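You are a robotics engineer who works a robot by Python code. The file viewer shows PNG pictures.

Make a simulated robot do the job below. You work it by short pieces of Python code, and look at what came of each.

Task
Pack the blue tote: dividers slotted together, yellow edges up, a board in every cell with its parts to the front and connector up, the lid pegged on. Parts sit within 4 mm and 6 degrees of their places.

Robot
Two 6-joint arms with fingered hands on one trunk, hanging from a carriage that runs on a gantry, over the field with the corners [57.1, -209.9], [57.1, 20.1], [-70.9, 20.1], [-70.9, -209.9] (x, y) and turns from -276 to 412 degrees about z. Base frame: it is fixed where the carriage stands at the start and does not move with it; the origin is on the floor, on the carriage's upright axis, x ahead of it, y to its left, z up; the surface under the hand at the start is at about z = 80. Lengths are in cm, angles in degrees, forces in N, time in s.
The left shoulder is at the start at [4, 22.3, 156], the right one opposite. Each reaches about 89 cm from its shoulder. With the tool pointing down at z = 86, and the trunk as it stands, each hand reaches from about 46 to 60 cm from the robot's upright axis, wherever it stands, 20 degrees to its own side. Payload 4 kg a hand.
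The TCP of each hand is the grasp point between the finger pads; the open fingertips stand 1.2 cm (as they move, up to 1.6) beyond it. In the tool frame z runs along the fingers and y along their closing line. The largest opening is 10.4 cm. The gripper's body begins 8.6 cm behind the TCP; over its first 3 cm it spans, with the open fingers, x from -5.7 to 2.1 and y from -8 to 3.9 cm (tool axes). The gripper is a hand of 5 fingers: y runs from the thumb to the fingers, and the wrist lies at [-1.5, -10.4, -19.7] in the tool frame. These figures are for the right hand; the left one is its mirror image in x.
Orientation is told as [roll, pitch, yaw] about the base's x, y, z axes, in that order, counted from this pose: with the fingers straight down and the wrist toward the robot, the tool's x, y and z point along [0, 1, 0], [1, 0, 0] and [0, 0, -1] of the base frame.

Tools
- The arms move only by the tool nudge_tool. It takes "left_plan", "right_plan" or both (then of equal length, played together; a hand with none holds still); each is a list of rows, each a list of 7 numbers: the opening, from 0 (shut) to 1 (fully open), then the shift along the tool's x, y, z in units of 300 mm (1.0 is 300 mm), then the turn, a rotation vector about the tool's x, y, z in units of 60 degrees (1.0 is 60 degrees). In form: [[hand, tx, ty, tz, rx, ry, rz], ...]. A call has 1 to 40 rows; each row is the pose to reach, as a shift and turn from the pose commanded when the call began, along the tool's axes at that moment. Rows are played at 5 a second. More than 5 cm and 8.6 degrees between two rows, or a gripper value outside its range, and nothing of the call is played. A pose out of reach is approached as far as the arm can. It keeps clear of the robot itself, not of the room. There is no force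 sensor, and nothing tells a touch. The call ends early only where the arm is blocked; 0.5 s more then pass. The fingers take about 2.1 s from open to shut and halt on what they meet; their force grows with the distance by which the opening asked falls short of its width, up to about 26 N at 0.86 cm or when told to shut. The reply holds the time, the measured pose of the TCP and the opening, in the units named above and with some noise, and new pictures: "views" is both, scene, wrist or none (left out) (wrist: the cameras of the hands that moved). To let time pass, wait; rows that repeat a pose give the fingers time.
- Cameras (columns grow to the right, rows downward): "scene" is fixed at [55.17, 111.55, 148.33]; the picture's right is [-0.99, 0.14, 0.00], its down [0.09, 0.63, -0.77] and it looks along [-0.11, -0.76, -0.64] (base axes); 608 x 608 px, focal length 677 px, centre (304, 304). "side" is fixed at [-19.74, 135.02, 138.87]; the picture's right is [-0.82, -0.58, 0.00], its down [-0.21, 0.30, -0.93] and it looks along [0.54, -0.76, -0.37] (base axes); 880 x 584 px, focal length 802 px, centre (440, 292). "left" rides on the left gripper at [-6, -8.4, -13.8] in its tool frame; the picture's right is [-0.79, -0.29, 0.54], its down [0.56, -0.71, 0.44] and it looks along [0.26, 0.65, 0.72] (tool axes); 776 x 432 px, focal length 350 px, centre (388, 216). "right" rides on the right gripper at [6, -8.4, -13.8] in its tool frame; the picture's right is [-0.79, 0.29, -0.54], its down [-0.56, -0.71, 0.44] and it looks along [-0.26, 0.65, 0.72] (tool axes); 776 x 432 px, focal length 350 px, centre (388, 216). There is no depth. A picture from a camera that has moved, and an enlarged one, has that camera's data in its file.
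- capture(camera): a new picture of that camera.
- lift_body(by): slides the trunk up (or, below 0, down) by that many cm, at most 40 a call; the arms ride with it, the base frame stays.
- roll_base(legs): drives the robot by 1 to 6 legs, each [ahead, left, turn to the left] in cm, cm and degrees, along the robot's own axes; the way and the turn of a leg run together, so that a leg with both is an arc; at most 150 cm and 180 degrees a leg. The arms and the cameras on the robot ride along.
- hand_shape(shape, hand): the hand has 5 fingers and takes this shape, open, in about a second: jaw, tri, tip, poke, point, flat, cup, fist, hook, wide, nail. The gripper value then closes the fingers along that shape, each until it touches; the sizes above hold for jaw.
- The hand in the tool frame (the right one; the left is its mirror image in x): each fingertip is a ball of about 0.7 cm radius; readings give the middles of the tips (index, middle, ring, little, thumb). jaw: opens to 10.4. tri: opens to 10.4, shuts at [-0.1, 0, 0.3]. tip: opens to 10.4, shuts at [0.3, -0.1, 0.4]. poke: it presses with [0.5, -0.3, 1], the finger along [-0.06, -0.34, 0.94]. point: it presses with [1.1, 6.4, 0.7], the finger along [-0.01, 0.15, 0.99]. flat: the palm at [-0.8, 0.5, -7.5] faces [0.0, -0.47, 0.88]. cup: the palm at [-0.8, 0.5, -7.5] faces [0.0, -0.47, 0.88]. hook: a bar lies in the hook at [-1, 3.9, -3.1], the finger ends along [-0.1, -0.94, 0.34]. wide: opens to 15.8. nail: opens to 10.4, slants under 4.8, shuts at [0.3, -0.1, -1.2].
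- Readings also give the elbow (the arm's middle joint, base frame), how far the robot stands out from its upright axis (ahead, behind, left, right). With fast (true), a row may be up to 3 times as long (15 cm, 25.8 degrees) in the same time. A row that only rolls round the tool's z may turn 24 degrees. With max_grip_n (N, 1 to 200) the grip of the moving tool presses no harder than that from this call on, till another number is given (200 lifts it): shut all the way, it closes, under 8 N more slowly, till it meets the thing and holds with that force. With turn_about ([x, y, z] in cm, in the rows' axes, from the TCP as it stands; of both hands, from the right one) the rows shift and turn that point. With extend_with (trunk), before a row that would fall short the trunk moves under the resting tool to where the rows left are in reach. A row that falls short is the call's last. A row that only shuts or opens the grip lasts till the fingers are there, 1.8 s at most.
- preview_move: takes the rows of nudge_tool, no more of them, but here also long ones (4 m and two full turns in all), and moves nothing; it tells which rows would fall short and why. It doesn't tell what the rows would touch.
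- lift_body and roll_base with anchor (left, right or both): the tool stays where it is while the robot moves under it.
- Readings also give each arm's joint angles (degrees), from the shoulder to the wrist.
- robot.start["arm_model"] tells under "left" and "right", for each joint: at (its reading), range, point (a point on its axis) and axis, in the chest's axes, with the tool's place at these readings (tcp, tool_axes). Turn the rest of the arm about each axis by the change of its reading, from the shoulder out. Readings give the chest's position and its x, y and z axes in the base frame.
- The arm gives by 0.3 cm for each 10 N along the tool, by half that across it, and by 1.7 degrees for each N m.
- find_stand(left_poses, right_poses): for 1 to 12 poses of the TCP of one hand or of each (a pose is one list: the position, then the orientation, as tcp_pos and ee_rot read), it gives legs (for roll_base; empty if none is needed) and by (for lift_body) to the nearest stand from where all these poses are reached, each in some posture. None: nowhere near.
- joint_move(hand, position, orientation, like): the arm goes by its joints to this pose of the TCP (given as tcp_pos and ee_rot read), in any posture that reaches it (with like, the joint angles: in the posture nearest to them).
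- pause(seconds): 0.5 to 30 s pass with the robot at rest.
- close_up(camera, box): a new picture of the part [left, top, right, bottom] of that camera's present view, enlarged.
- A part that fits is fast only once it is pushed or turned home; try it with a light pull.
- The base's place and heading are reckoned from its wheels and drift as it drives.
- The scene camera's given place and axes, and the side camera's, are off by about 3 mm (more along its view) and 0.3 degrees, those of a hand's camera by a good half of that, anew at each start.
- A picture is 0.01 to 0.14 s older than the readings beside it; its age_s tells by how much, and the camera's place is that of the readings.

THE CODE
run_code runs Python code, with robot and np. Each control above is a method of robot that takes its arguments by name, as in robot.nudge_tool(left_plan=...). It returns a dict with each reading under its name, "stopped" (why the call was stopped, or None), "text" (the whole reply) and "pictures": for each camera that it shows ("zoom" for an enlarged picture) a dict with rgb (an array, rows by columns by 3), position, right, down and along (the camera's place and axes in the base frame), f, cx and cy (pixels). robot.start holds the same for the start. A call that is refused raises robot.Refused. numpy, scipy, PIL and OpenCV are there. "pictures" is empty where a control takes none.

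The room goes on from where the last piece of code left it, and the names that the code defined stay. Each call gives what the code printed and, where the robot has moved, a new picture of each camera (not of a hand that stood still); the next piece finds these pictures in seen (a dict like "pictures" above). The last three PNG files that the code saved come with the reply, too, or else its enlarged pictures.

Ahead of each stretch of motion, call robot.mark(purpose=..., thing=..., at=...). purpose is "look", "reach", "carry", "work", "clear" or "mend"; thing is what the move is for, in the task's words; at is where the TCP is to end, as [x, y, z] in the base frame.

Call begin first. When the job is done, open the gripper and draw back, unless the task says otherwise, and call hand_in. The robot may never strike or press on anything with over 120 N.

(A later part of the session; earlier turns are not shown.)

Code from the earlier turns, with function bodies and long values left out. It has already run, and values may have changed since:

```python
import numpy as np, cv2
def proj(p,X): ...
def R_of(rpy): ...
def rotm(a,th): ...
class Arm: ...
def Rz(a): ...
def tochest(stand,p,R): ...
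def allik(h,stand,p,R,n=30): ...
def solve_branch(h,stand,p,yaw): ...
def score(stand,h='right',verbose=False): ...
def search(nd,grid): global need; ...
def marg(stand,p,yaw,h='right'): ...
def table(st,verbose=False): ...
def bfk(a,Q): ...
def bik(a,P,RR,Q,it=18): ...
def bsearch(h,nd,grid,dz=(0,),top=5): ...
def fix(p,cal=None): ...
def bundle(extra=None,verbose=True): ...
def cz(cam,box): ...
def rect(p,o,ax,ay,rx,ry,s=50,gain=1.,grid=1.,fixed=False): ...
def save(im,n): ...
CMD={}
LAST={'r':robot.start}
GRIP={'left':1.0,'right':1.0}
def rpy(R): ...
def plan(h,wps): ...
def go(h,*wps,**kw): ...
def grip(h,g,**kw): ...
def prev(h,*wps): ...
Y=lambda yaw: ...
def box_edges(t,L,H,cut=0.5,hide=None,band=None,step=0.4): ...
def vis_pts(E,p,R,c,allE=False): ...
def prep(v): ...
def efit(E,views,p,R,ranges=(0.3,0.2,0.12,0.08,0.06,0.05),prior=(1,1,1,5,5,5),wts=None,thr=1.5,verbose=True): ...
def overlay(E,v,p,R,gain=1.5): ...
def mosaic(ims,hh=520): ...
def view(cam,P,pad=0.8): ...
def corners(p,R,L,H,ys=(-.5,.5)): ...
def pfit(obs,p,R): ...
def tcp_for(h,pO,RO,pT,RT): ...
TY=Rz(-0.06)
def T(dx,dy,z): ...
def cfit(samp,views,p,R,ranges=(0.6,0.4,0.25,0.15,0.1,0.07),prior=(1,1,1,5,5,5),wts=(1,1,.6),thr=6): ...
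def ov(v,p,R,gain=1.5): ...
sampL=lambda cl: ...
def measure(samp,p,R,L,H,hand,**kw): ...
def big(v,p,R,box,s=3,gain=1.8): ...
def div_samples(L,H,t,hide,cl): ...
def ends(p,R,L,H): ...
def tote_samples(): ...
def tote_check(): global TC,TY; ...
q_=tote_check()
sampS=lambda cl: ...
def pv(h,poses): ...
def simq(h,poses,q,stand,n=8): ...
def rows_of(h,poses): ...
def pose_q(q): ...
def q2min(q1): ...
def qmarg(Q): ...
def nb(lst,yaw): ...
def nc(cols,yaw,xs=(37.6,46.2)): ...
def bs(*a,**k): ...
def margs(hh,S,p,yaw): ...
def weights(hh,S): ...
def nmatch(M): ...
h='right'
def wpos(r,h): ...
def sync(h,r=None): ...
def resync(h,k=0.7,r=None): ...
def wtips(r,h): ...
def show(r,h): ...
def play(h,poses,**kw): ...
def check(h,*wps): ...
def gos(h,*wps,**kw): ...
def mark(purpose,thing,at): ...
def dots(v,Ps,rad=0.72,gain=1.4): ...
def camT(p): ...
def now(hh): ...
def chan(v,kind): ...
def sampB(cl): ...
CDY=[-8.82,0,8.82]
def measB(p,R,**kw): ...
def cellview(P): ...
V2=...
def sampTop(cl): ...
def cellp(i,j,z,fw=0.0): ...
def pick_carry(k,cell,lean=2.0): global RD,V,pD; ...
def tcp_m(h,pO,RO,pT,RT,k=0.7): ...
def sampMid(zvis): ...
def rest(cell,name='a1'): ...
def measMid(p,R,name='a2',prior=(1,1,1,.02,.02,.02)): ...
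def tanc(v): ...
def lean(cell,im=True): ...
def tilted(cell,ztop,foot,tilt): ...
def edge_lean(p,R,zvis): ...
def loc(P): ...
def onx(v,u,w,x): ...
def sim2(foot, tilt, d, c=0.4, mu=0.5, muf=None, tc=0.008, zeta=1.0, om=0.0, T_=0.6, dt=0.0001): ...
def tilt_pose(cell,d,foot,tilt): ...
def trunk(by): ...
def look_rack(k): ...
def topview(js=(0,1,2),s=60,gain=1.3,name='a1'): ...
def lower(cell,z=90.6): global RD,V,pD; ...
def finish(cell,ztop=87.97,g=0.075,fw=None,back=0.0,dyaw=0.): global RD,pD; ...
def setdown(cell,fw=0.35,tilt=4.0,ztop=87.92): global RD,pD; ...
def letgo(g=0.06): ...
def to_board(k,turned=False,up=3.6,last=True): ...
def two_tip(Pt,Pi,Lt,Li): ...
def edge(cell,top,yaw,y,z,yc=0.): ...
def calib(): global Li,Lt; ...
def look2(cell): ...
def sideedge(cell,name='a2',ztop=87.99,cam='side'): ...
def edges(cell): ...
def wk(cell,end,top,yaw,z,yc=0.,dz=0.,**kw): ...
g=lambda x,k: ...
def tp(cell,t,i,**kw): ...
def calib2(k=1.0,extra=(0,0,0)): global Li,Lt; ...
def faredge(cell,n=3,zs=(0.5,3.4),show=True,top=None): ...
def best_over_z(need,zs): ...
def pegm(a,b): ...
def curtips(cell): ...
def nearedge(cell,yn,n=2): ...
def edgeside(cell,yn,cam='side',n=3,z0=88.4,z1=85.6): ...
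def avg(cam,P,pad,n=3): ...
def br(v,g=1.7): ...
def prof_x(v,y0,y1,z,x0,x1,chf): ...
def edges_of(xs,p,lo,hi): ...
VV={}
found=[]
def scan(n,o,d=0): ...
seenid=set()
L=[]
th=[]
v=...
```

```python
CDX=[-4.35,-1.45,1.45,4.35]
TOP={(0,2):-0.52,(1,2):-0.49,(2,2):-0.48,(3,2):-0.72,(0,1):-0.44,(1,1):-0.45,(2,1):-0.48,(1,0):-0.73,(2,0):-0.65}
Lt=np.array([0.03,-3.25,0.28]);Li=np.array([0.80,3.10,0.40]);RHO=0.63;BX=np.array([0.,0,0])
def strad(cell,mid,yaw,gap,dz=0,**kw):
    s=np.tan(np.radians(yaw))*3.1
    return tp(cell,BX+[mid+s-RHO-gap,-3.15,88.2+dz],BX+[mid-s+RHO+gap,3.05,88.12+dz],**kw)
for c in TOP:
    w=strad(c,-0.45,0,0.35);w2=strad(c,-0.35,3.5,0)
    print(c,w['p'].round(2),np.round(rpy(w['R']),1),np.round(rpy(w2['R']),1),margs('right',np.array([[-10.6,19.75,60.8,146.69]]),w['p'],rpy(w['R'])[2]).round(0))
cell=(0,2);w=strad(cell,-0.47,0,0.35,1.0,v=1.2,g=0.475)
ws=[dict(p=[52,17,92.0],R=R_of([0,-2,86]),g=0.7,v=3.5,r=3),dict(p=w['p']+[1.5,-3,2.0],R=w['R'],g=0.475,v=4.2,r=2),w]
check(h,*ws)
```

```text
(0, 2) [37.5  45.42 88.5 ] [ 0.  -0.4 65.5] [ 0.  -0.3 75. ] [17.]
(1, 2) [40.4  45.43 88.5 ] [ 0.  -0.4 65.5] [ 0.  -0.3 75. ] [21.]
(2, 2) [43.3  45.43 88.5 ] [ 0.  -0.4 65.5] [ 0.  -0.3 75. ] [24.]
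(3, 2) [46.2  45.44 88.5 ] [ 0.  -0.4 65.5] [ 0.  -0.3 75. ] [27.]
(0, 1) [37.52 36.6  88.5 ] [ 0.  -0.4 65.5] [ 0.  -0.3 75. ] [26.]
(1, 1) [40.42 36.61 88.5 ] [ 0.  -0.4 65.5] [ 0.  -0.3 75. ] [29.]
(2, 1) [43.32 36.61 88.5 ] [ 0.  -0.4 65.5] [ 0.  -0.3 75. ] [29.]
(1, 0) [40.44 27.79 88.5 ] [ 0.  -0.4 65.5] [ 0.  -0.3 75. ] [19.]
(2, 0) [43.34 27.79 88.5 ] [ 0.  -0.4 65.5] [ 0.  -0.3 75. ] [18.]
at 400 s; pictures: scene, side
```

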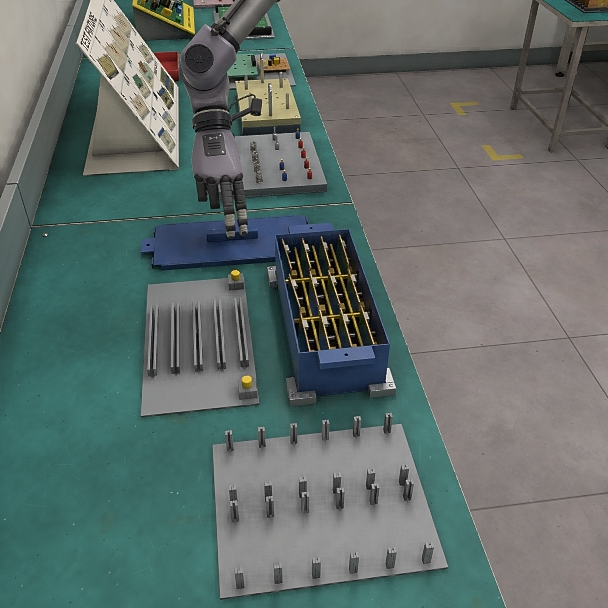

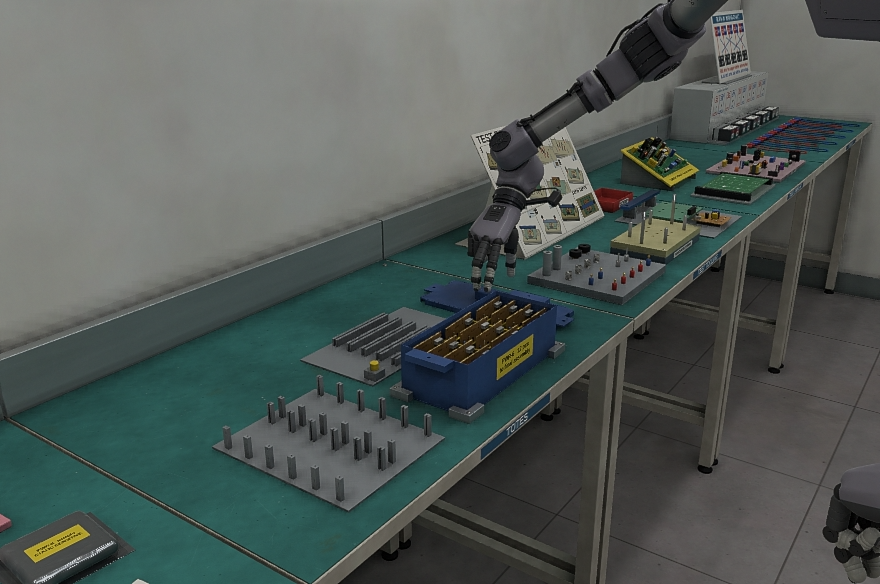

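```python
mark('mend','board',w['p'])
r=robot.hand_shape(shape='tip',hand='right');GRIP[h]=1.0
gos(h,*ws)
def look3(cell):
    r=LAST['r'];print(np.array(r['right_fingertips'])[[4,0]].tolist());W=wtips(r,h)[[4,0]];print((W-cellp(*cell,0)).round(2).tolist())
    V=[view(c,[cellp(*cell,88.5,0.6)],4.6) for c in('scene','side')];save(mosaic([dots(v,W) for v in V],584),'a1')
    save(np.hstack([sideedge(cell)[:828],sideedge(cell,cam='scene')[:828]]),'a2')
look3(cell);print(curtips(cell))
```

```text
t 404.8  pos [37.48 45.53 89.53] rot [0.1, -0.3, 65.6] gap 4.96 chest 146.69 | cmd [37.48 45.42 89.5 ] [ 0.  -0.4 65.5] q [-3.8, 5.0, 0.0, 94.5, 8.4, -53.6, -5.5]
[[0.05, -3.27, 0.27], [0.79, 3.09, 0.39]]
[[-1.46, -3.0, 89.24], [0.5, 3.09, 89.16]]
(array([-1.43, -3.1 , 89.2 ]), array([ 0.49,  3.  , 89.12]))
at 405 s; pictures: scene, right, side, a1.png, a2.png
```

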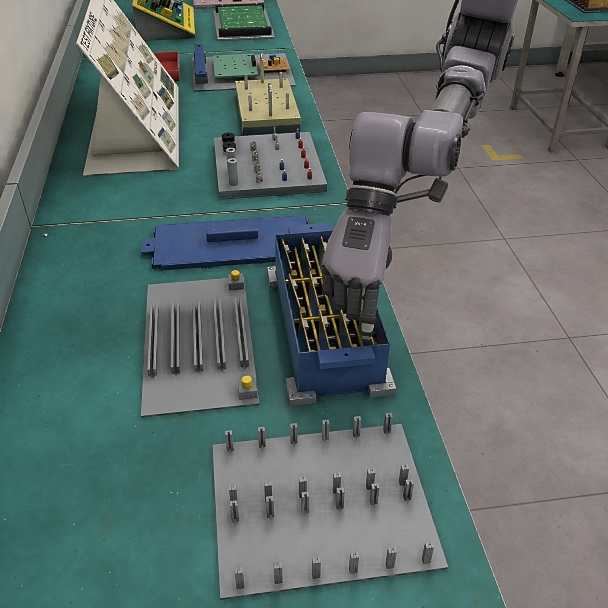

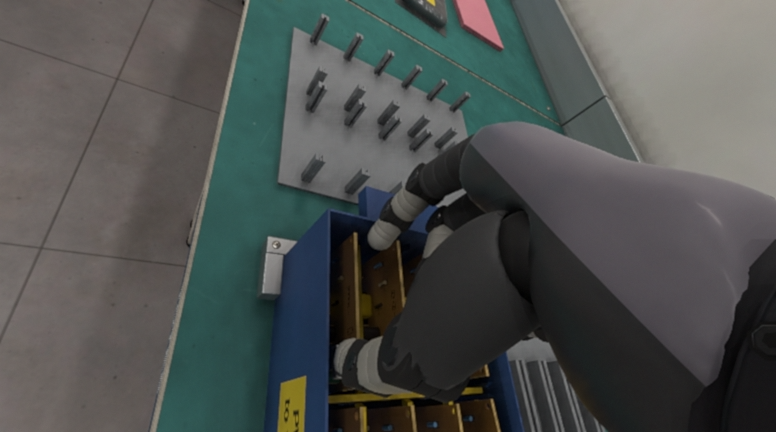

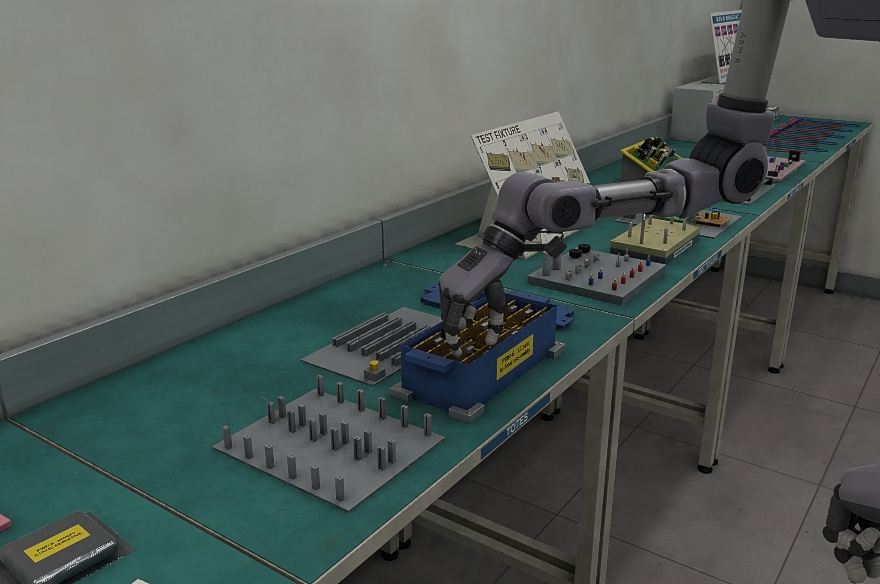

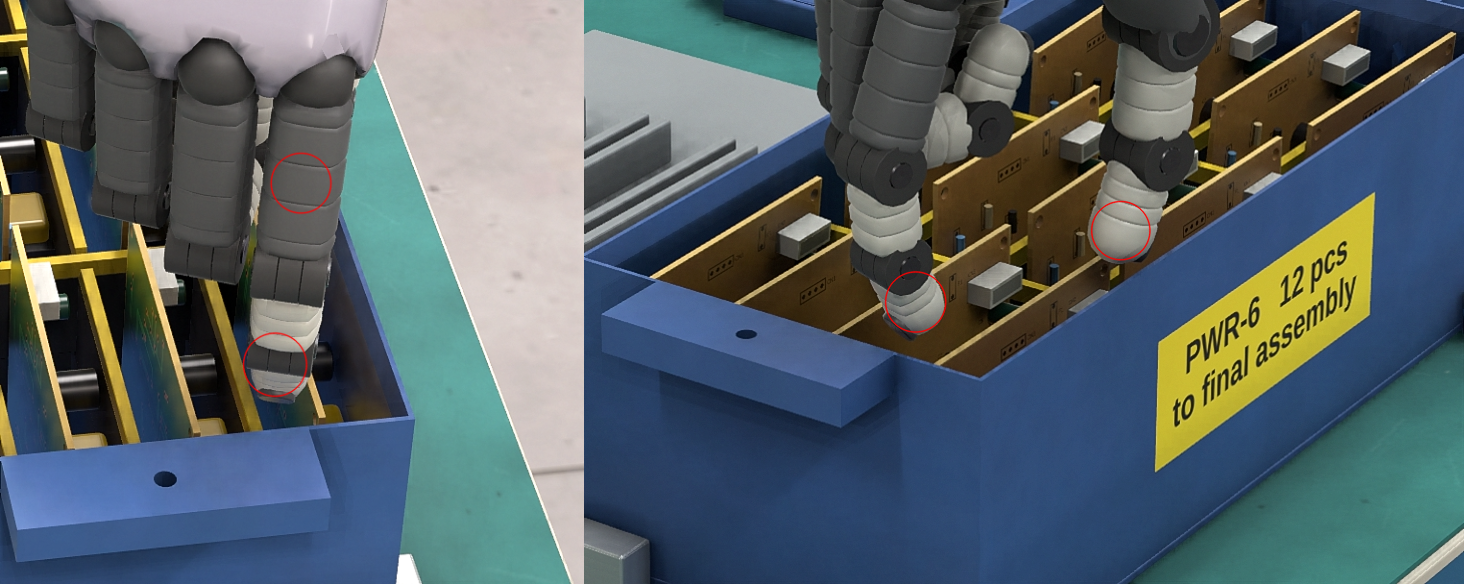

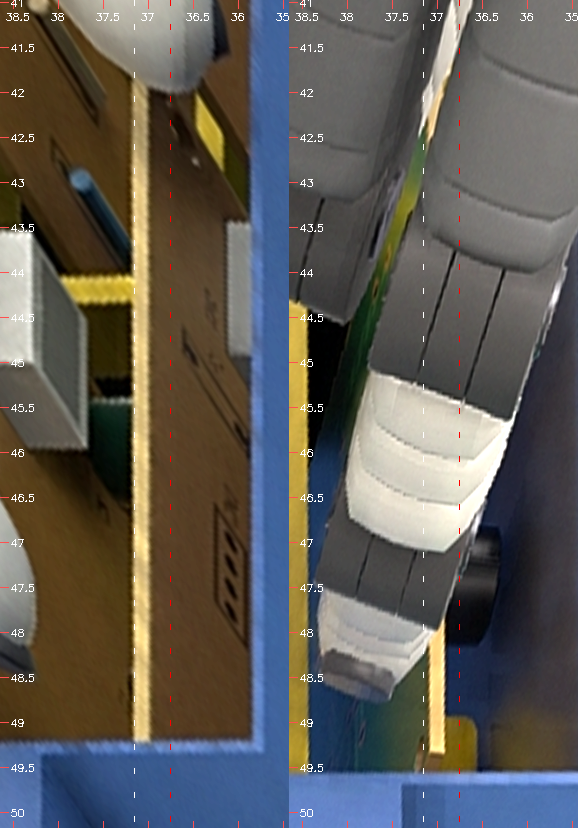

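```python
def timed(h,ws):
    p=CMD[h][0];out=[]
    for w in ws:
        w=dict(w);L=max(np.linalg.norm(np.array(w['p'])-p),1e-4)
        if 'n' in w: w['v']=L/w.pop('n')
        p=np.array(w['p']);out.append(w)
    return out
ws=timed(h,[strad(cell,-0.47,0,0.33,0.05,n=2.5,r=0.2),strad(cell,-0.38,3.0,0,0,n=4,r=0.05)])
mark('mend','board',ws[-1]['p']);gos(h,*ws);look3(cell);print(curtips(cell))
```

```text
t 406.7  pos [37.49 45.67 88.4 ] rot [-0.1, -0.5, 74.7] gap 4.96 chest 146.69 | cmd [37.58 45.49 88.5 ] [ 0.  -0.3 74.5] q [-2.9, 7.6, 0.0, 92.5, 17.7, -53.2, -16.9]
[[0.05, -3.27, 0.27], [0.79, 3.09, 0.39]]
[[-0.96, -3.05, 88.1], [0.01, 3.28, 88.04]]
(array([-0.86, -3.21, 88.2 ]), array([ 0.1 ,  3.11, 88.12]))
at 407 s; pictures: scene, right, side, a1.png, a2.png
```

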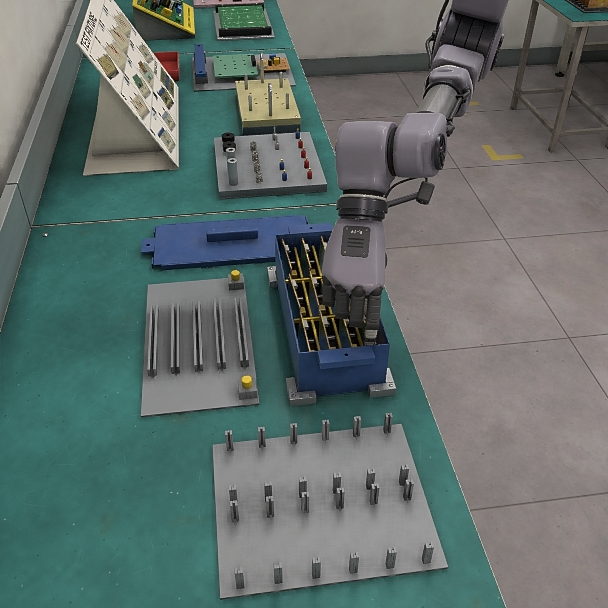

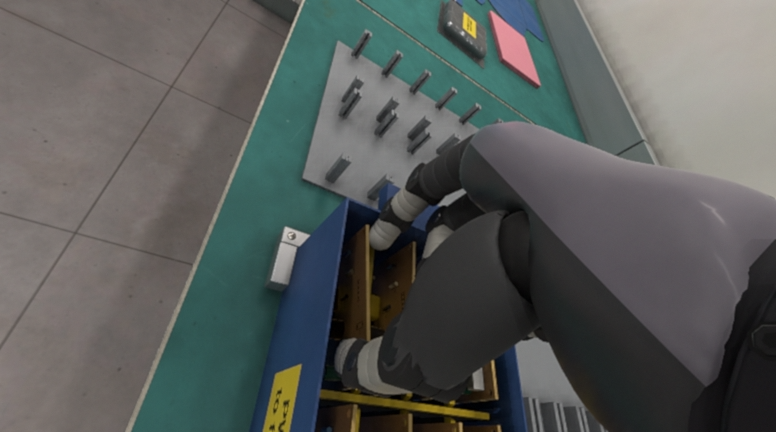

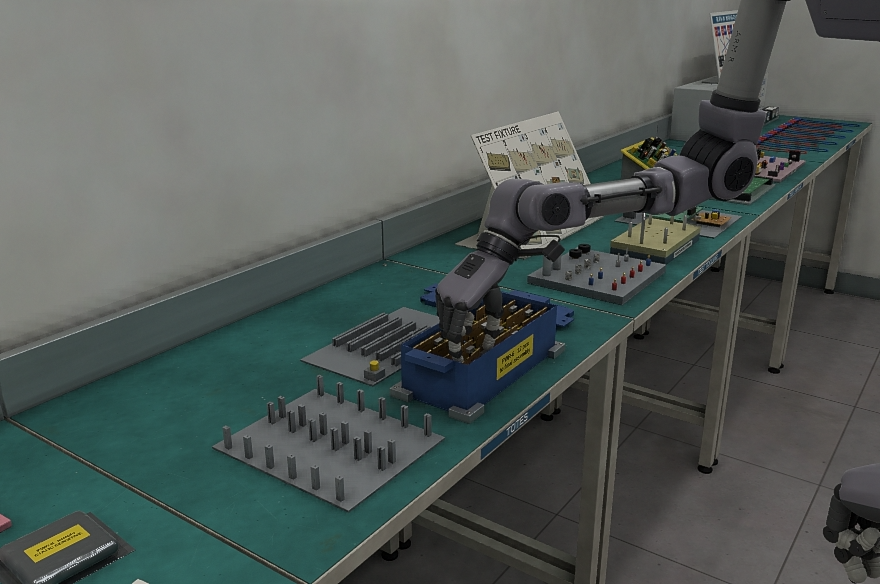

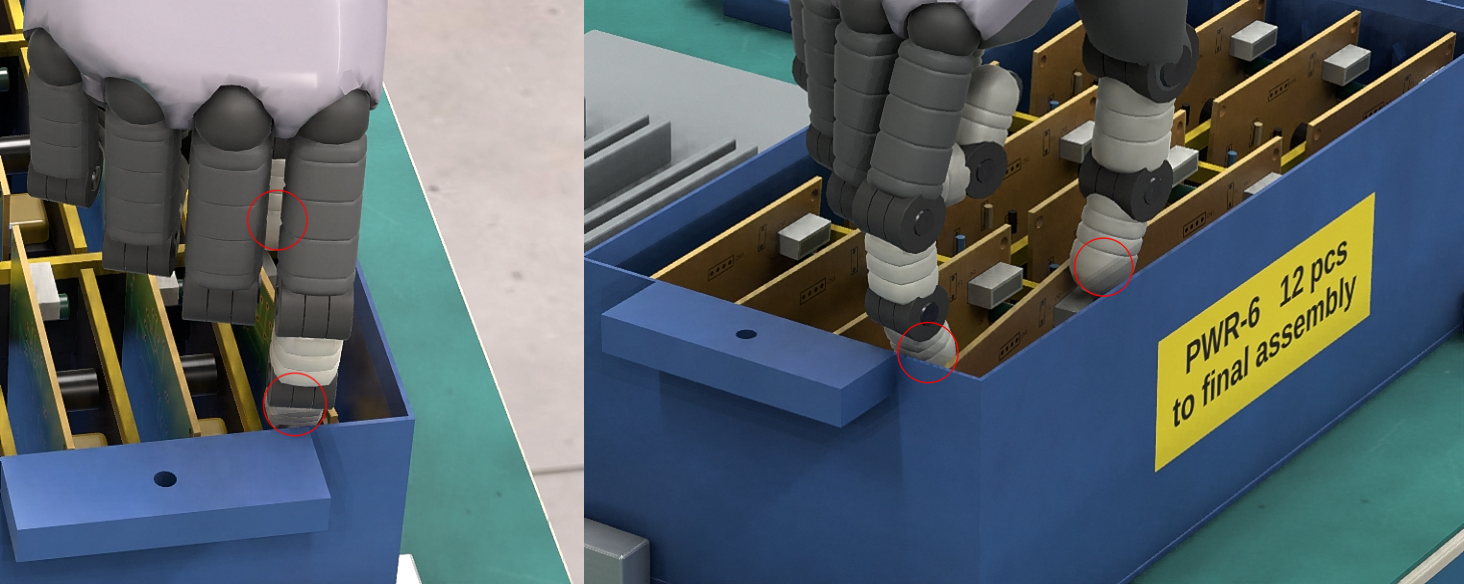

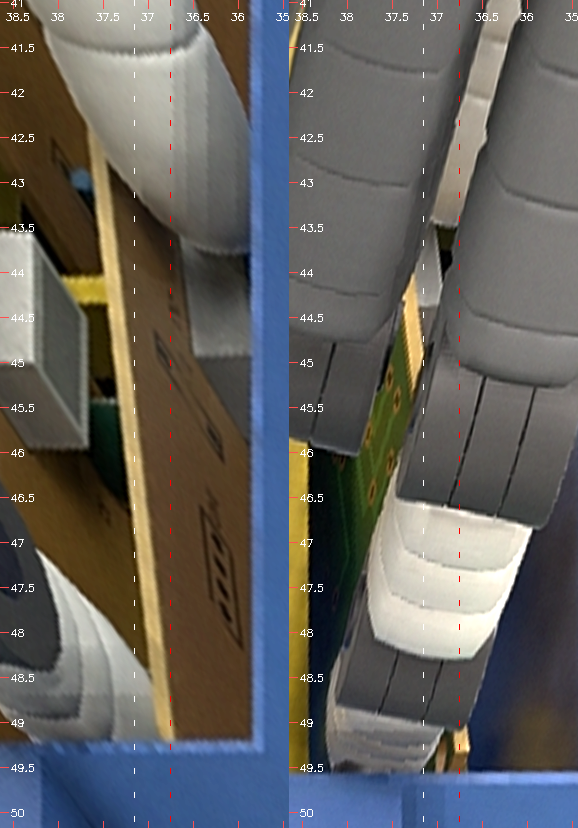

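```python
RT,RI=0.93,0.78
ws=timed(h,[strad(cell,-0.38,3.0,0.15,1.1,n=3,r=0.3),tp(cell,[1.25,-3.15,89.2],[-0.85,3.0,89.55],n=4)])
mark('mend','board',ws[-1]['p']);gos(h,*ws);look3(cell);print(curtips(cell))
```

```text
t 408.9  pos [38.23 45.71 89.64] rot [0.4, -4.2, 101.9] gap 4.96 chest 146.69 | cmd [38.14 45.64 89.72] [  0.5  -4.1 101.9] q [1.0, 17.2, 0.0, 90.5, 46.9, -61.7, -48.1]
[[0.05, -3.27, 0.27], [0.79, 3.09, 0.39]]
[[1.31, -3.05, 89.13], [-0.73, 3.01, 89.48]]
(array([ 1.23, -3.1 , 89.2 ]), array([-0.83,  2.95, 89.55]))
at 409 s; pictures: scene, right, side, a1.png, a2.png
```

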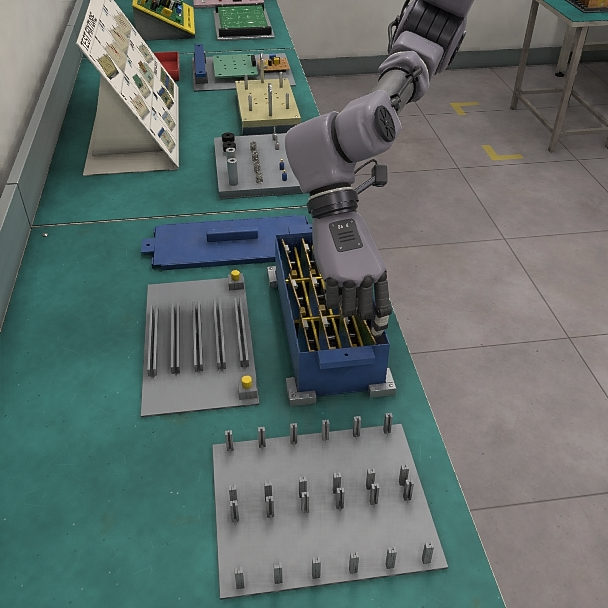

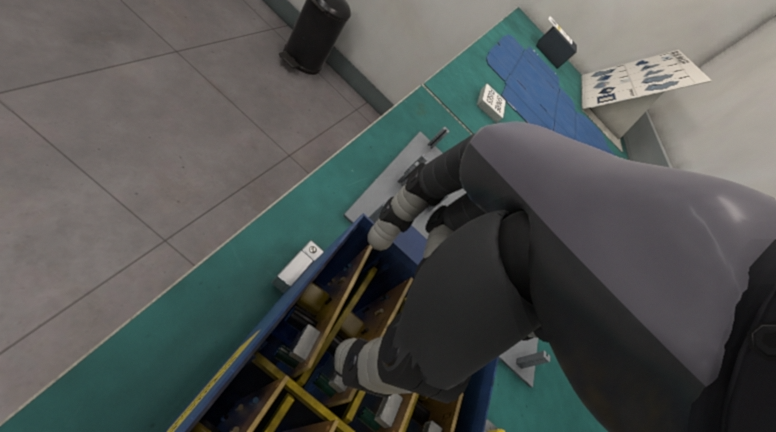

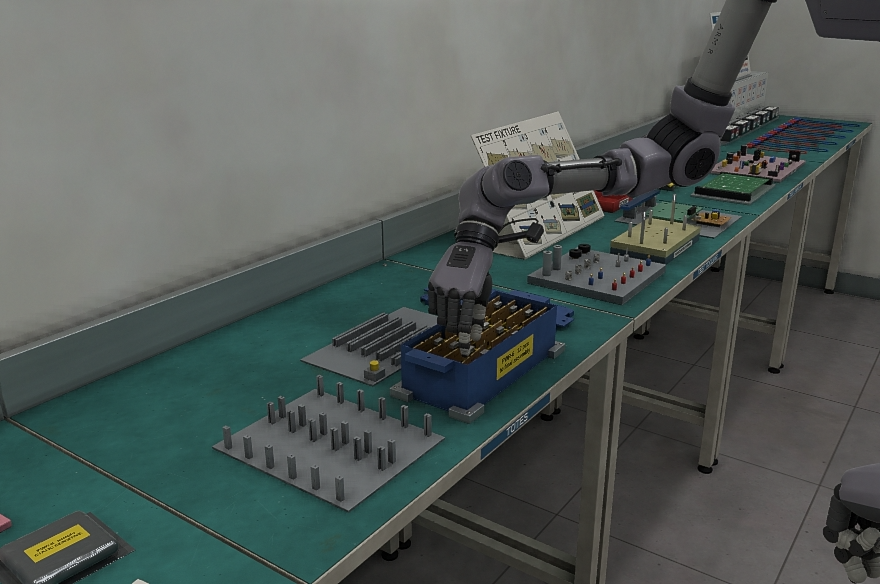

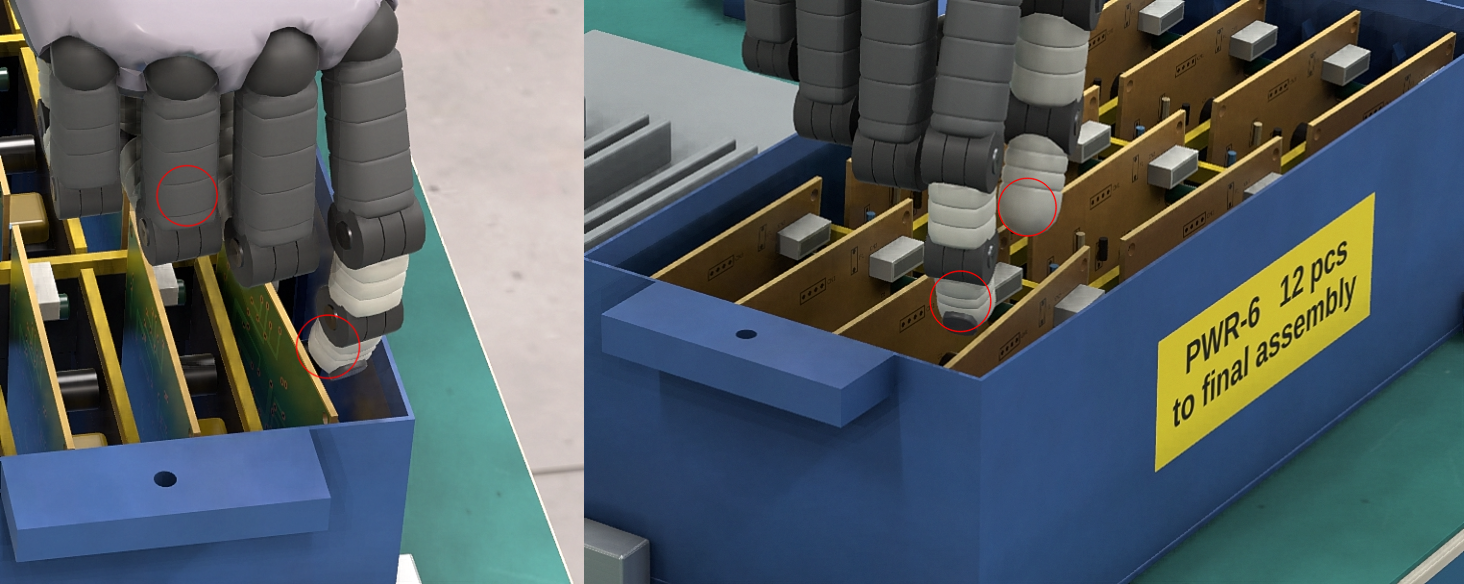

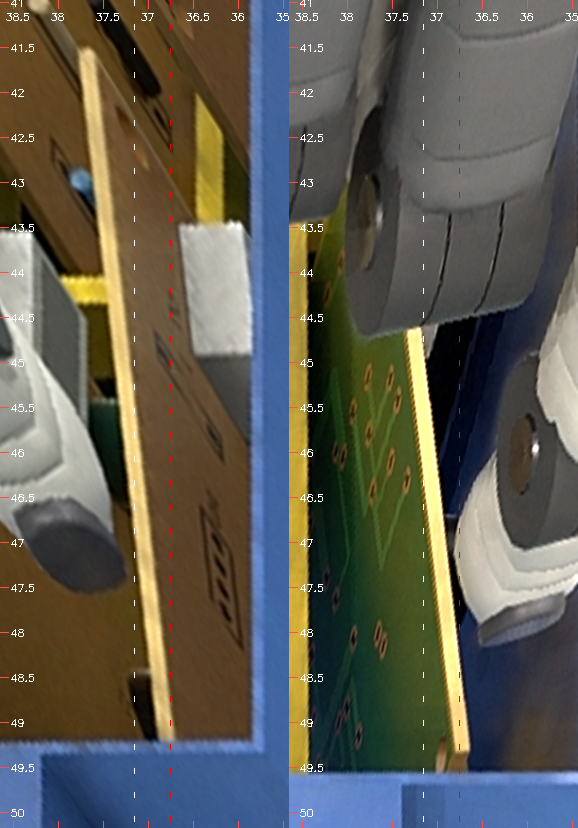

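```python
ws=timed(h,[tp(cell,[1.2,-3.2,88.65],[-0.62,3.0,89.05],n=2,r=0.1),tp(cell,[1.2,-3.2,88.25],[-0.62,3.0,88.65],n=2,r=0.03),tp(cell,[0.92,-3.2,88.27],[-0.42,3.05,88.67],n=3.5)])
mark('mend','board',ws[-1]['p']);gos(h,*ws);look3(cell);print(curtips(cell))
```

```text
t 411.1  pos [38.23 45.65 88.75] rot [0.6, -4.8, 95.3] gap 4.99 chest 146.69 | cmd [38.2  45.59 88.81] [ 0.6 -4.6 95.2] q [-0.7, 15.8, 0.0, 90.6, 43.0, -56.8, -42.5]
[[0.05, -3.27, 0.27], [0.79, 3.09, 0.39]]
[[0.94, -3.15, 88.21], [-0.39, 3.1, 88.63]]
(array([ 0.92, -3.2 , 88.27]), array([-0.42,  3.05, 88.67]))
at 411 s; pictures: scene, right, side, a1.png, a2.png
```

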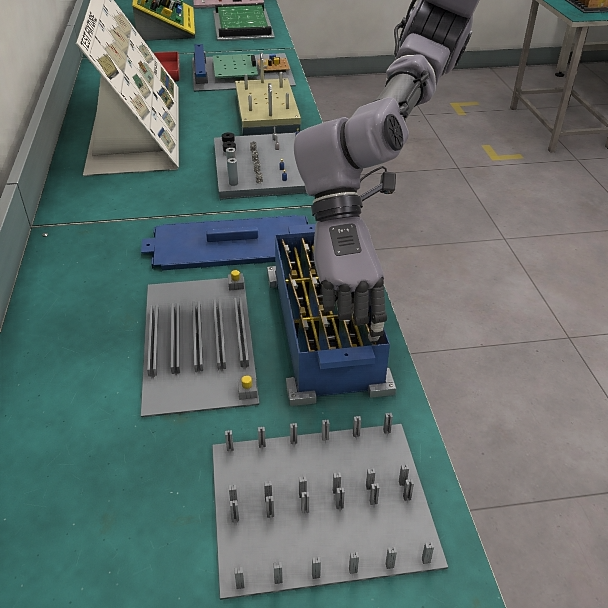

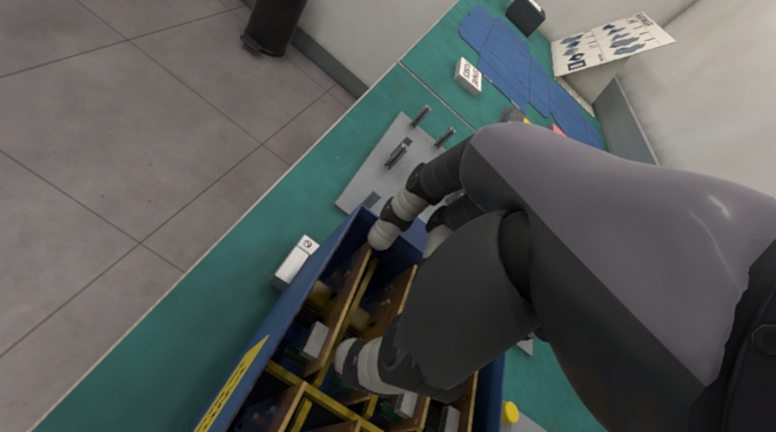

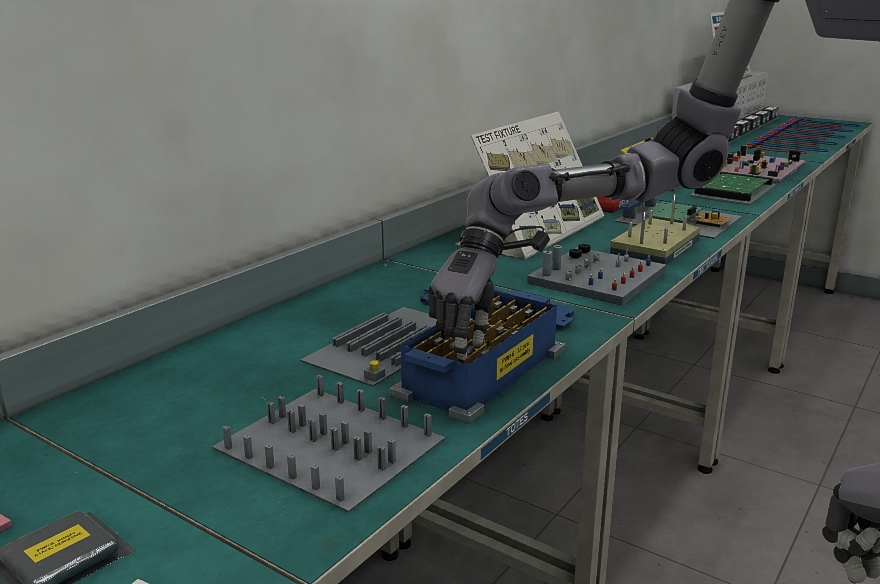

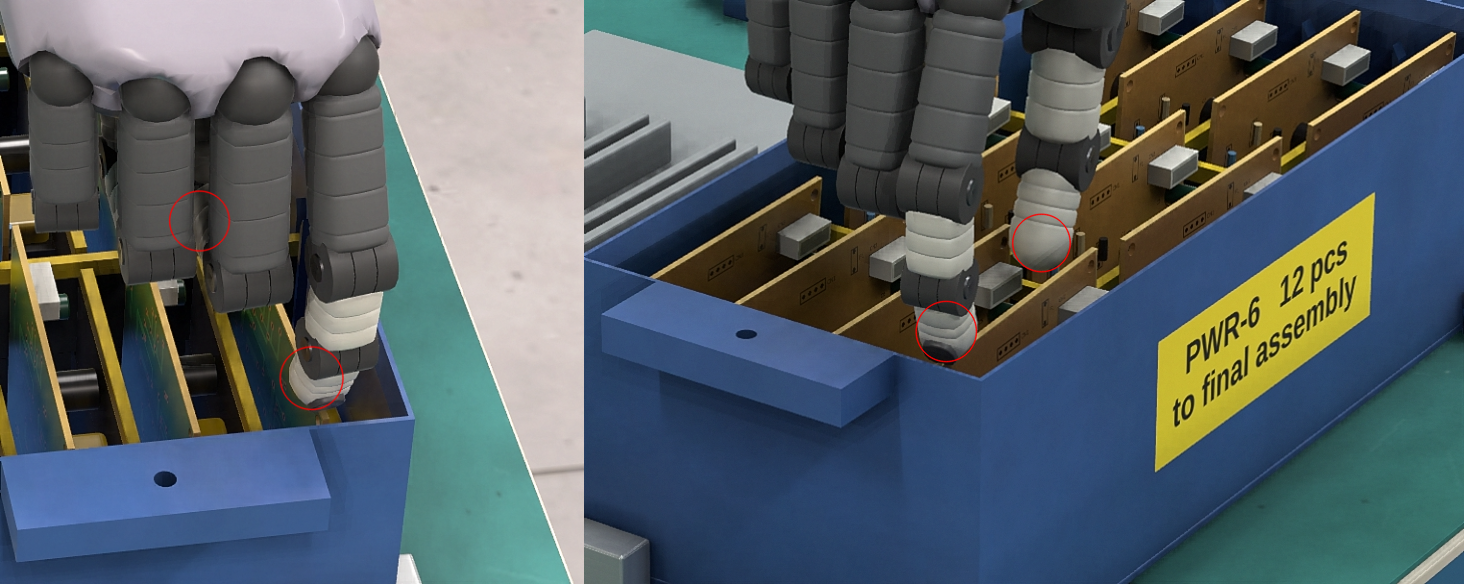

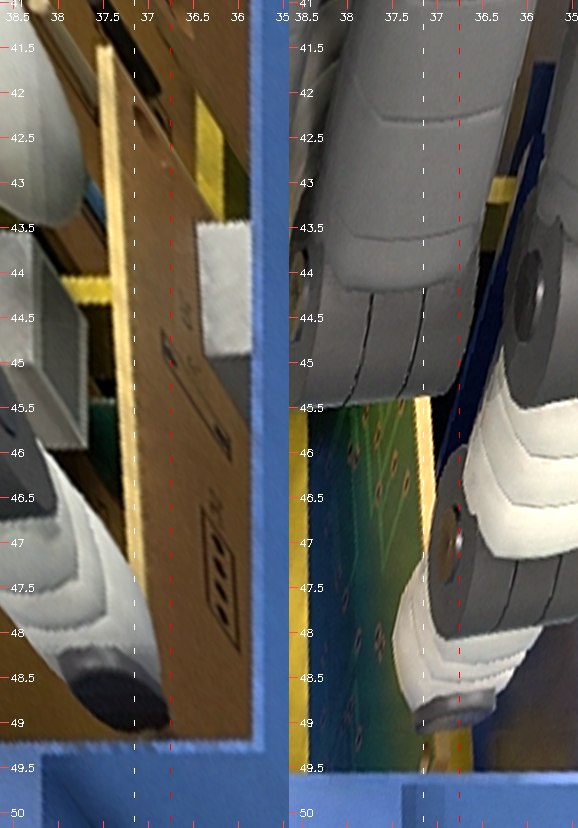

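```python
RHO=0.855
p,R=CMD[h];cell=(1,2)
ws=timed(h,[dict(p=p+[0.06,0,0.3],n=2,r=0.05),dict(p=p+[0.3,0,1.1],n=1.5,r=0.3),strad(cell,-0.45,0,0.25,1.15,n=4.5)])
mark('mend','board',ws[-1]['p']);gos(h,*ws);look3(cell);print(curtips(cell))
save(np.hstack([sideedge((0,2))[:640],sideedge((0,2),cam='scene')[:640],edgeside((0,2),41.55)]),'a3')
```

```text
t 413.6  pos [40.48 45.43 89.57] rot [0.0, -0.5, 63.7] gap 5.01 chest 146.69 | cmd [40.39 45.41 89.65] [ 0.  -0.4 63.5] q [-1.9, 8.4, 0.0, 91.9, 10.3, -52.5, -3.3]
[[0.05, -3.27, 0.27], [0.79, 3.09, 0.39]]
[[-1.45, -3.06, 89.27], [0.7, 2.97, 89.21]]
(array([-1.52, -3.06, 89.35]), array([ 0.62,  2.96, 89.27]))
at 414 s; pictures: scene, right, side, a1.png, a2.png, a3.png
```

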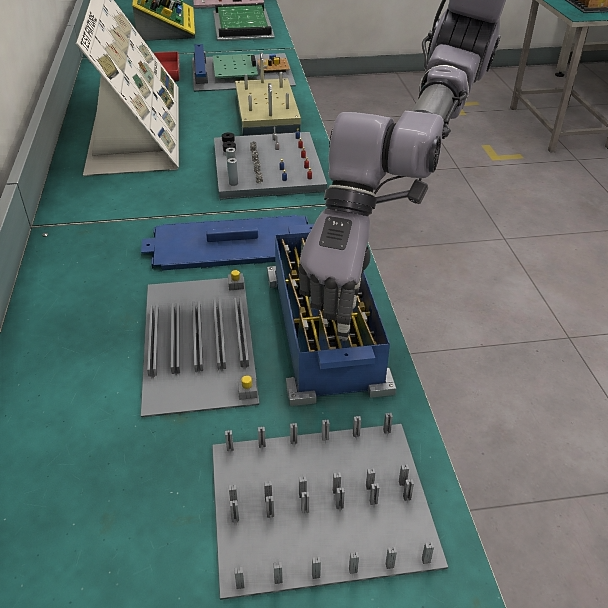

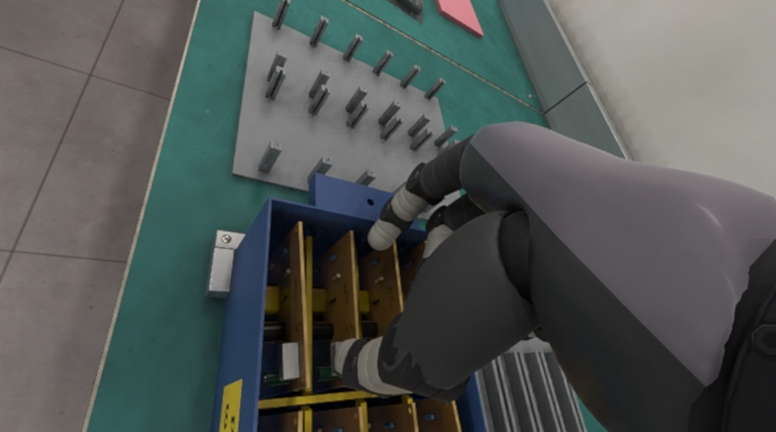

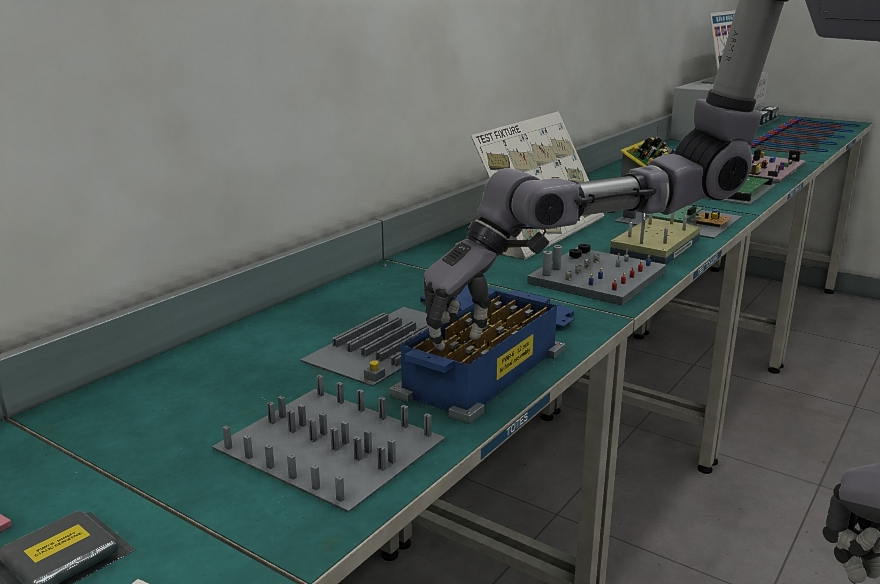

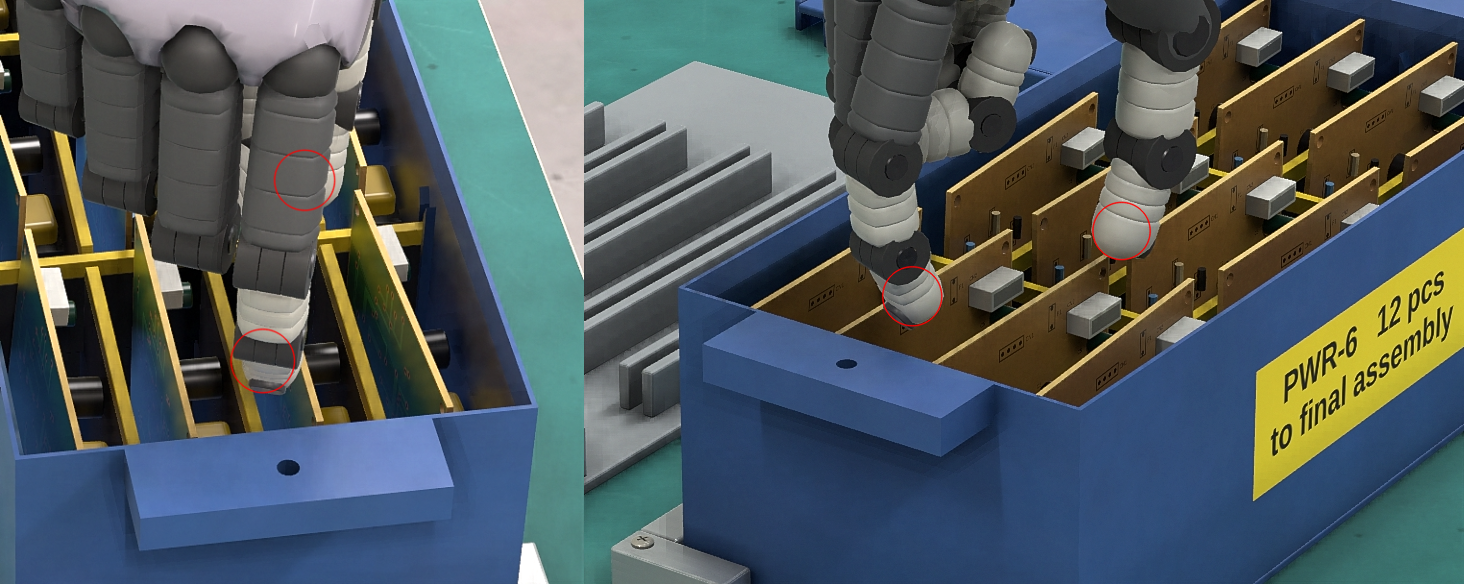

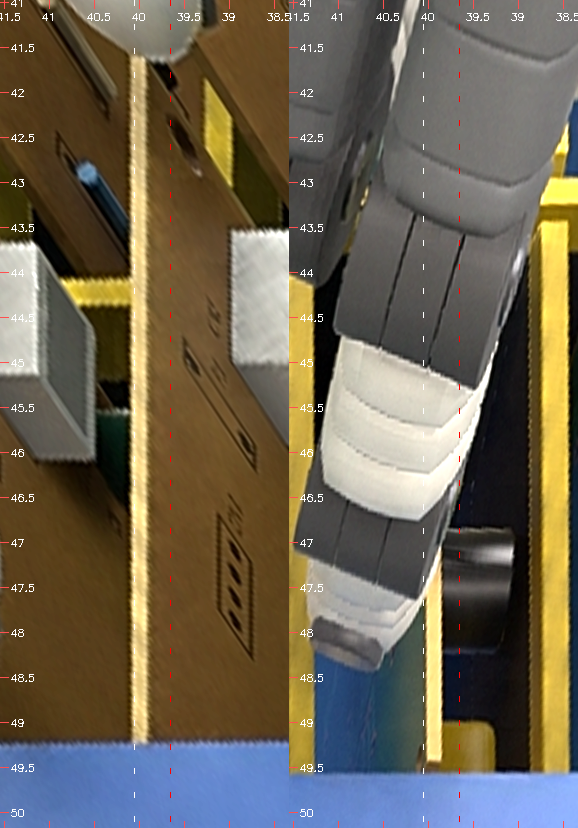

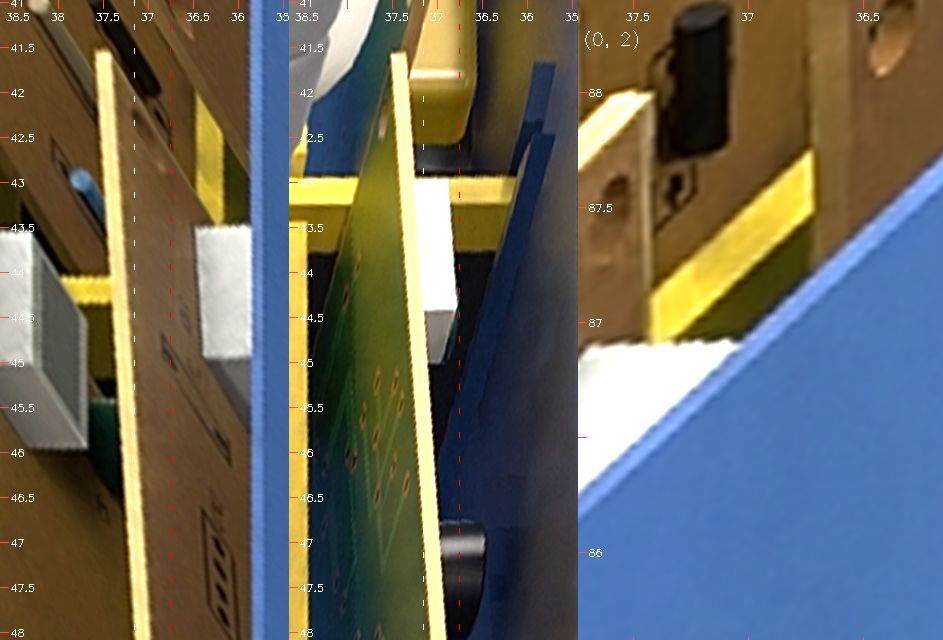

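```python
ws=timed(h,[strad(cell,-0.45,0,0.22,0.05,n=2.5,r=0.2),strad(cell,-0.36,3.6,0,0,n=3.5,r=0.05)])
mark('mend','board',ws[-1]['p']);gos(h,*ws);look3(cell);print(curtips(cell))
```

```text
t 415.4  pos [40.54 45.57 88.34] rot [0.2, -0.4, 71.0] gap 5.01 chest 146.69 | cmd [40.5  45.47 88.5 ] [ 0.  -0.3 71.1] q [-0.8, 10.3, 0.0, 89.3, 18.4, -51.8, -13.2]
[[0.05, -3.27, 0.27], [0.79, 3.09, 0.39]]
[[-1.01, -3.09, 88.05], [0.36, 3.17, 87.97]]
(array([-1.03, -3.18, 88.2 ]), array([ 0.31,  3.08, 88.12]))
at 415 s; pictures: scene, right, side, a1.png, a2.png
```

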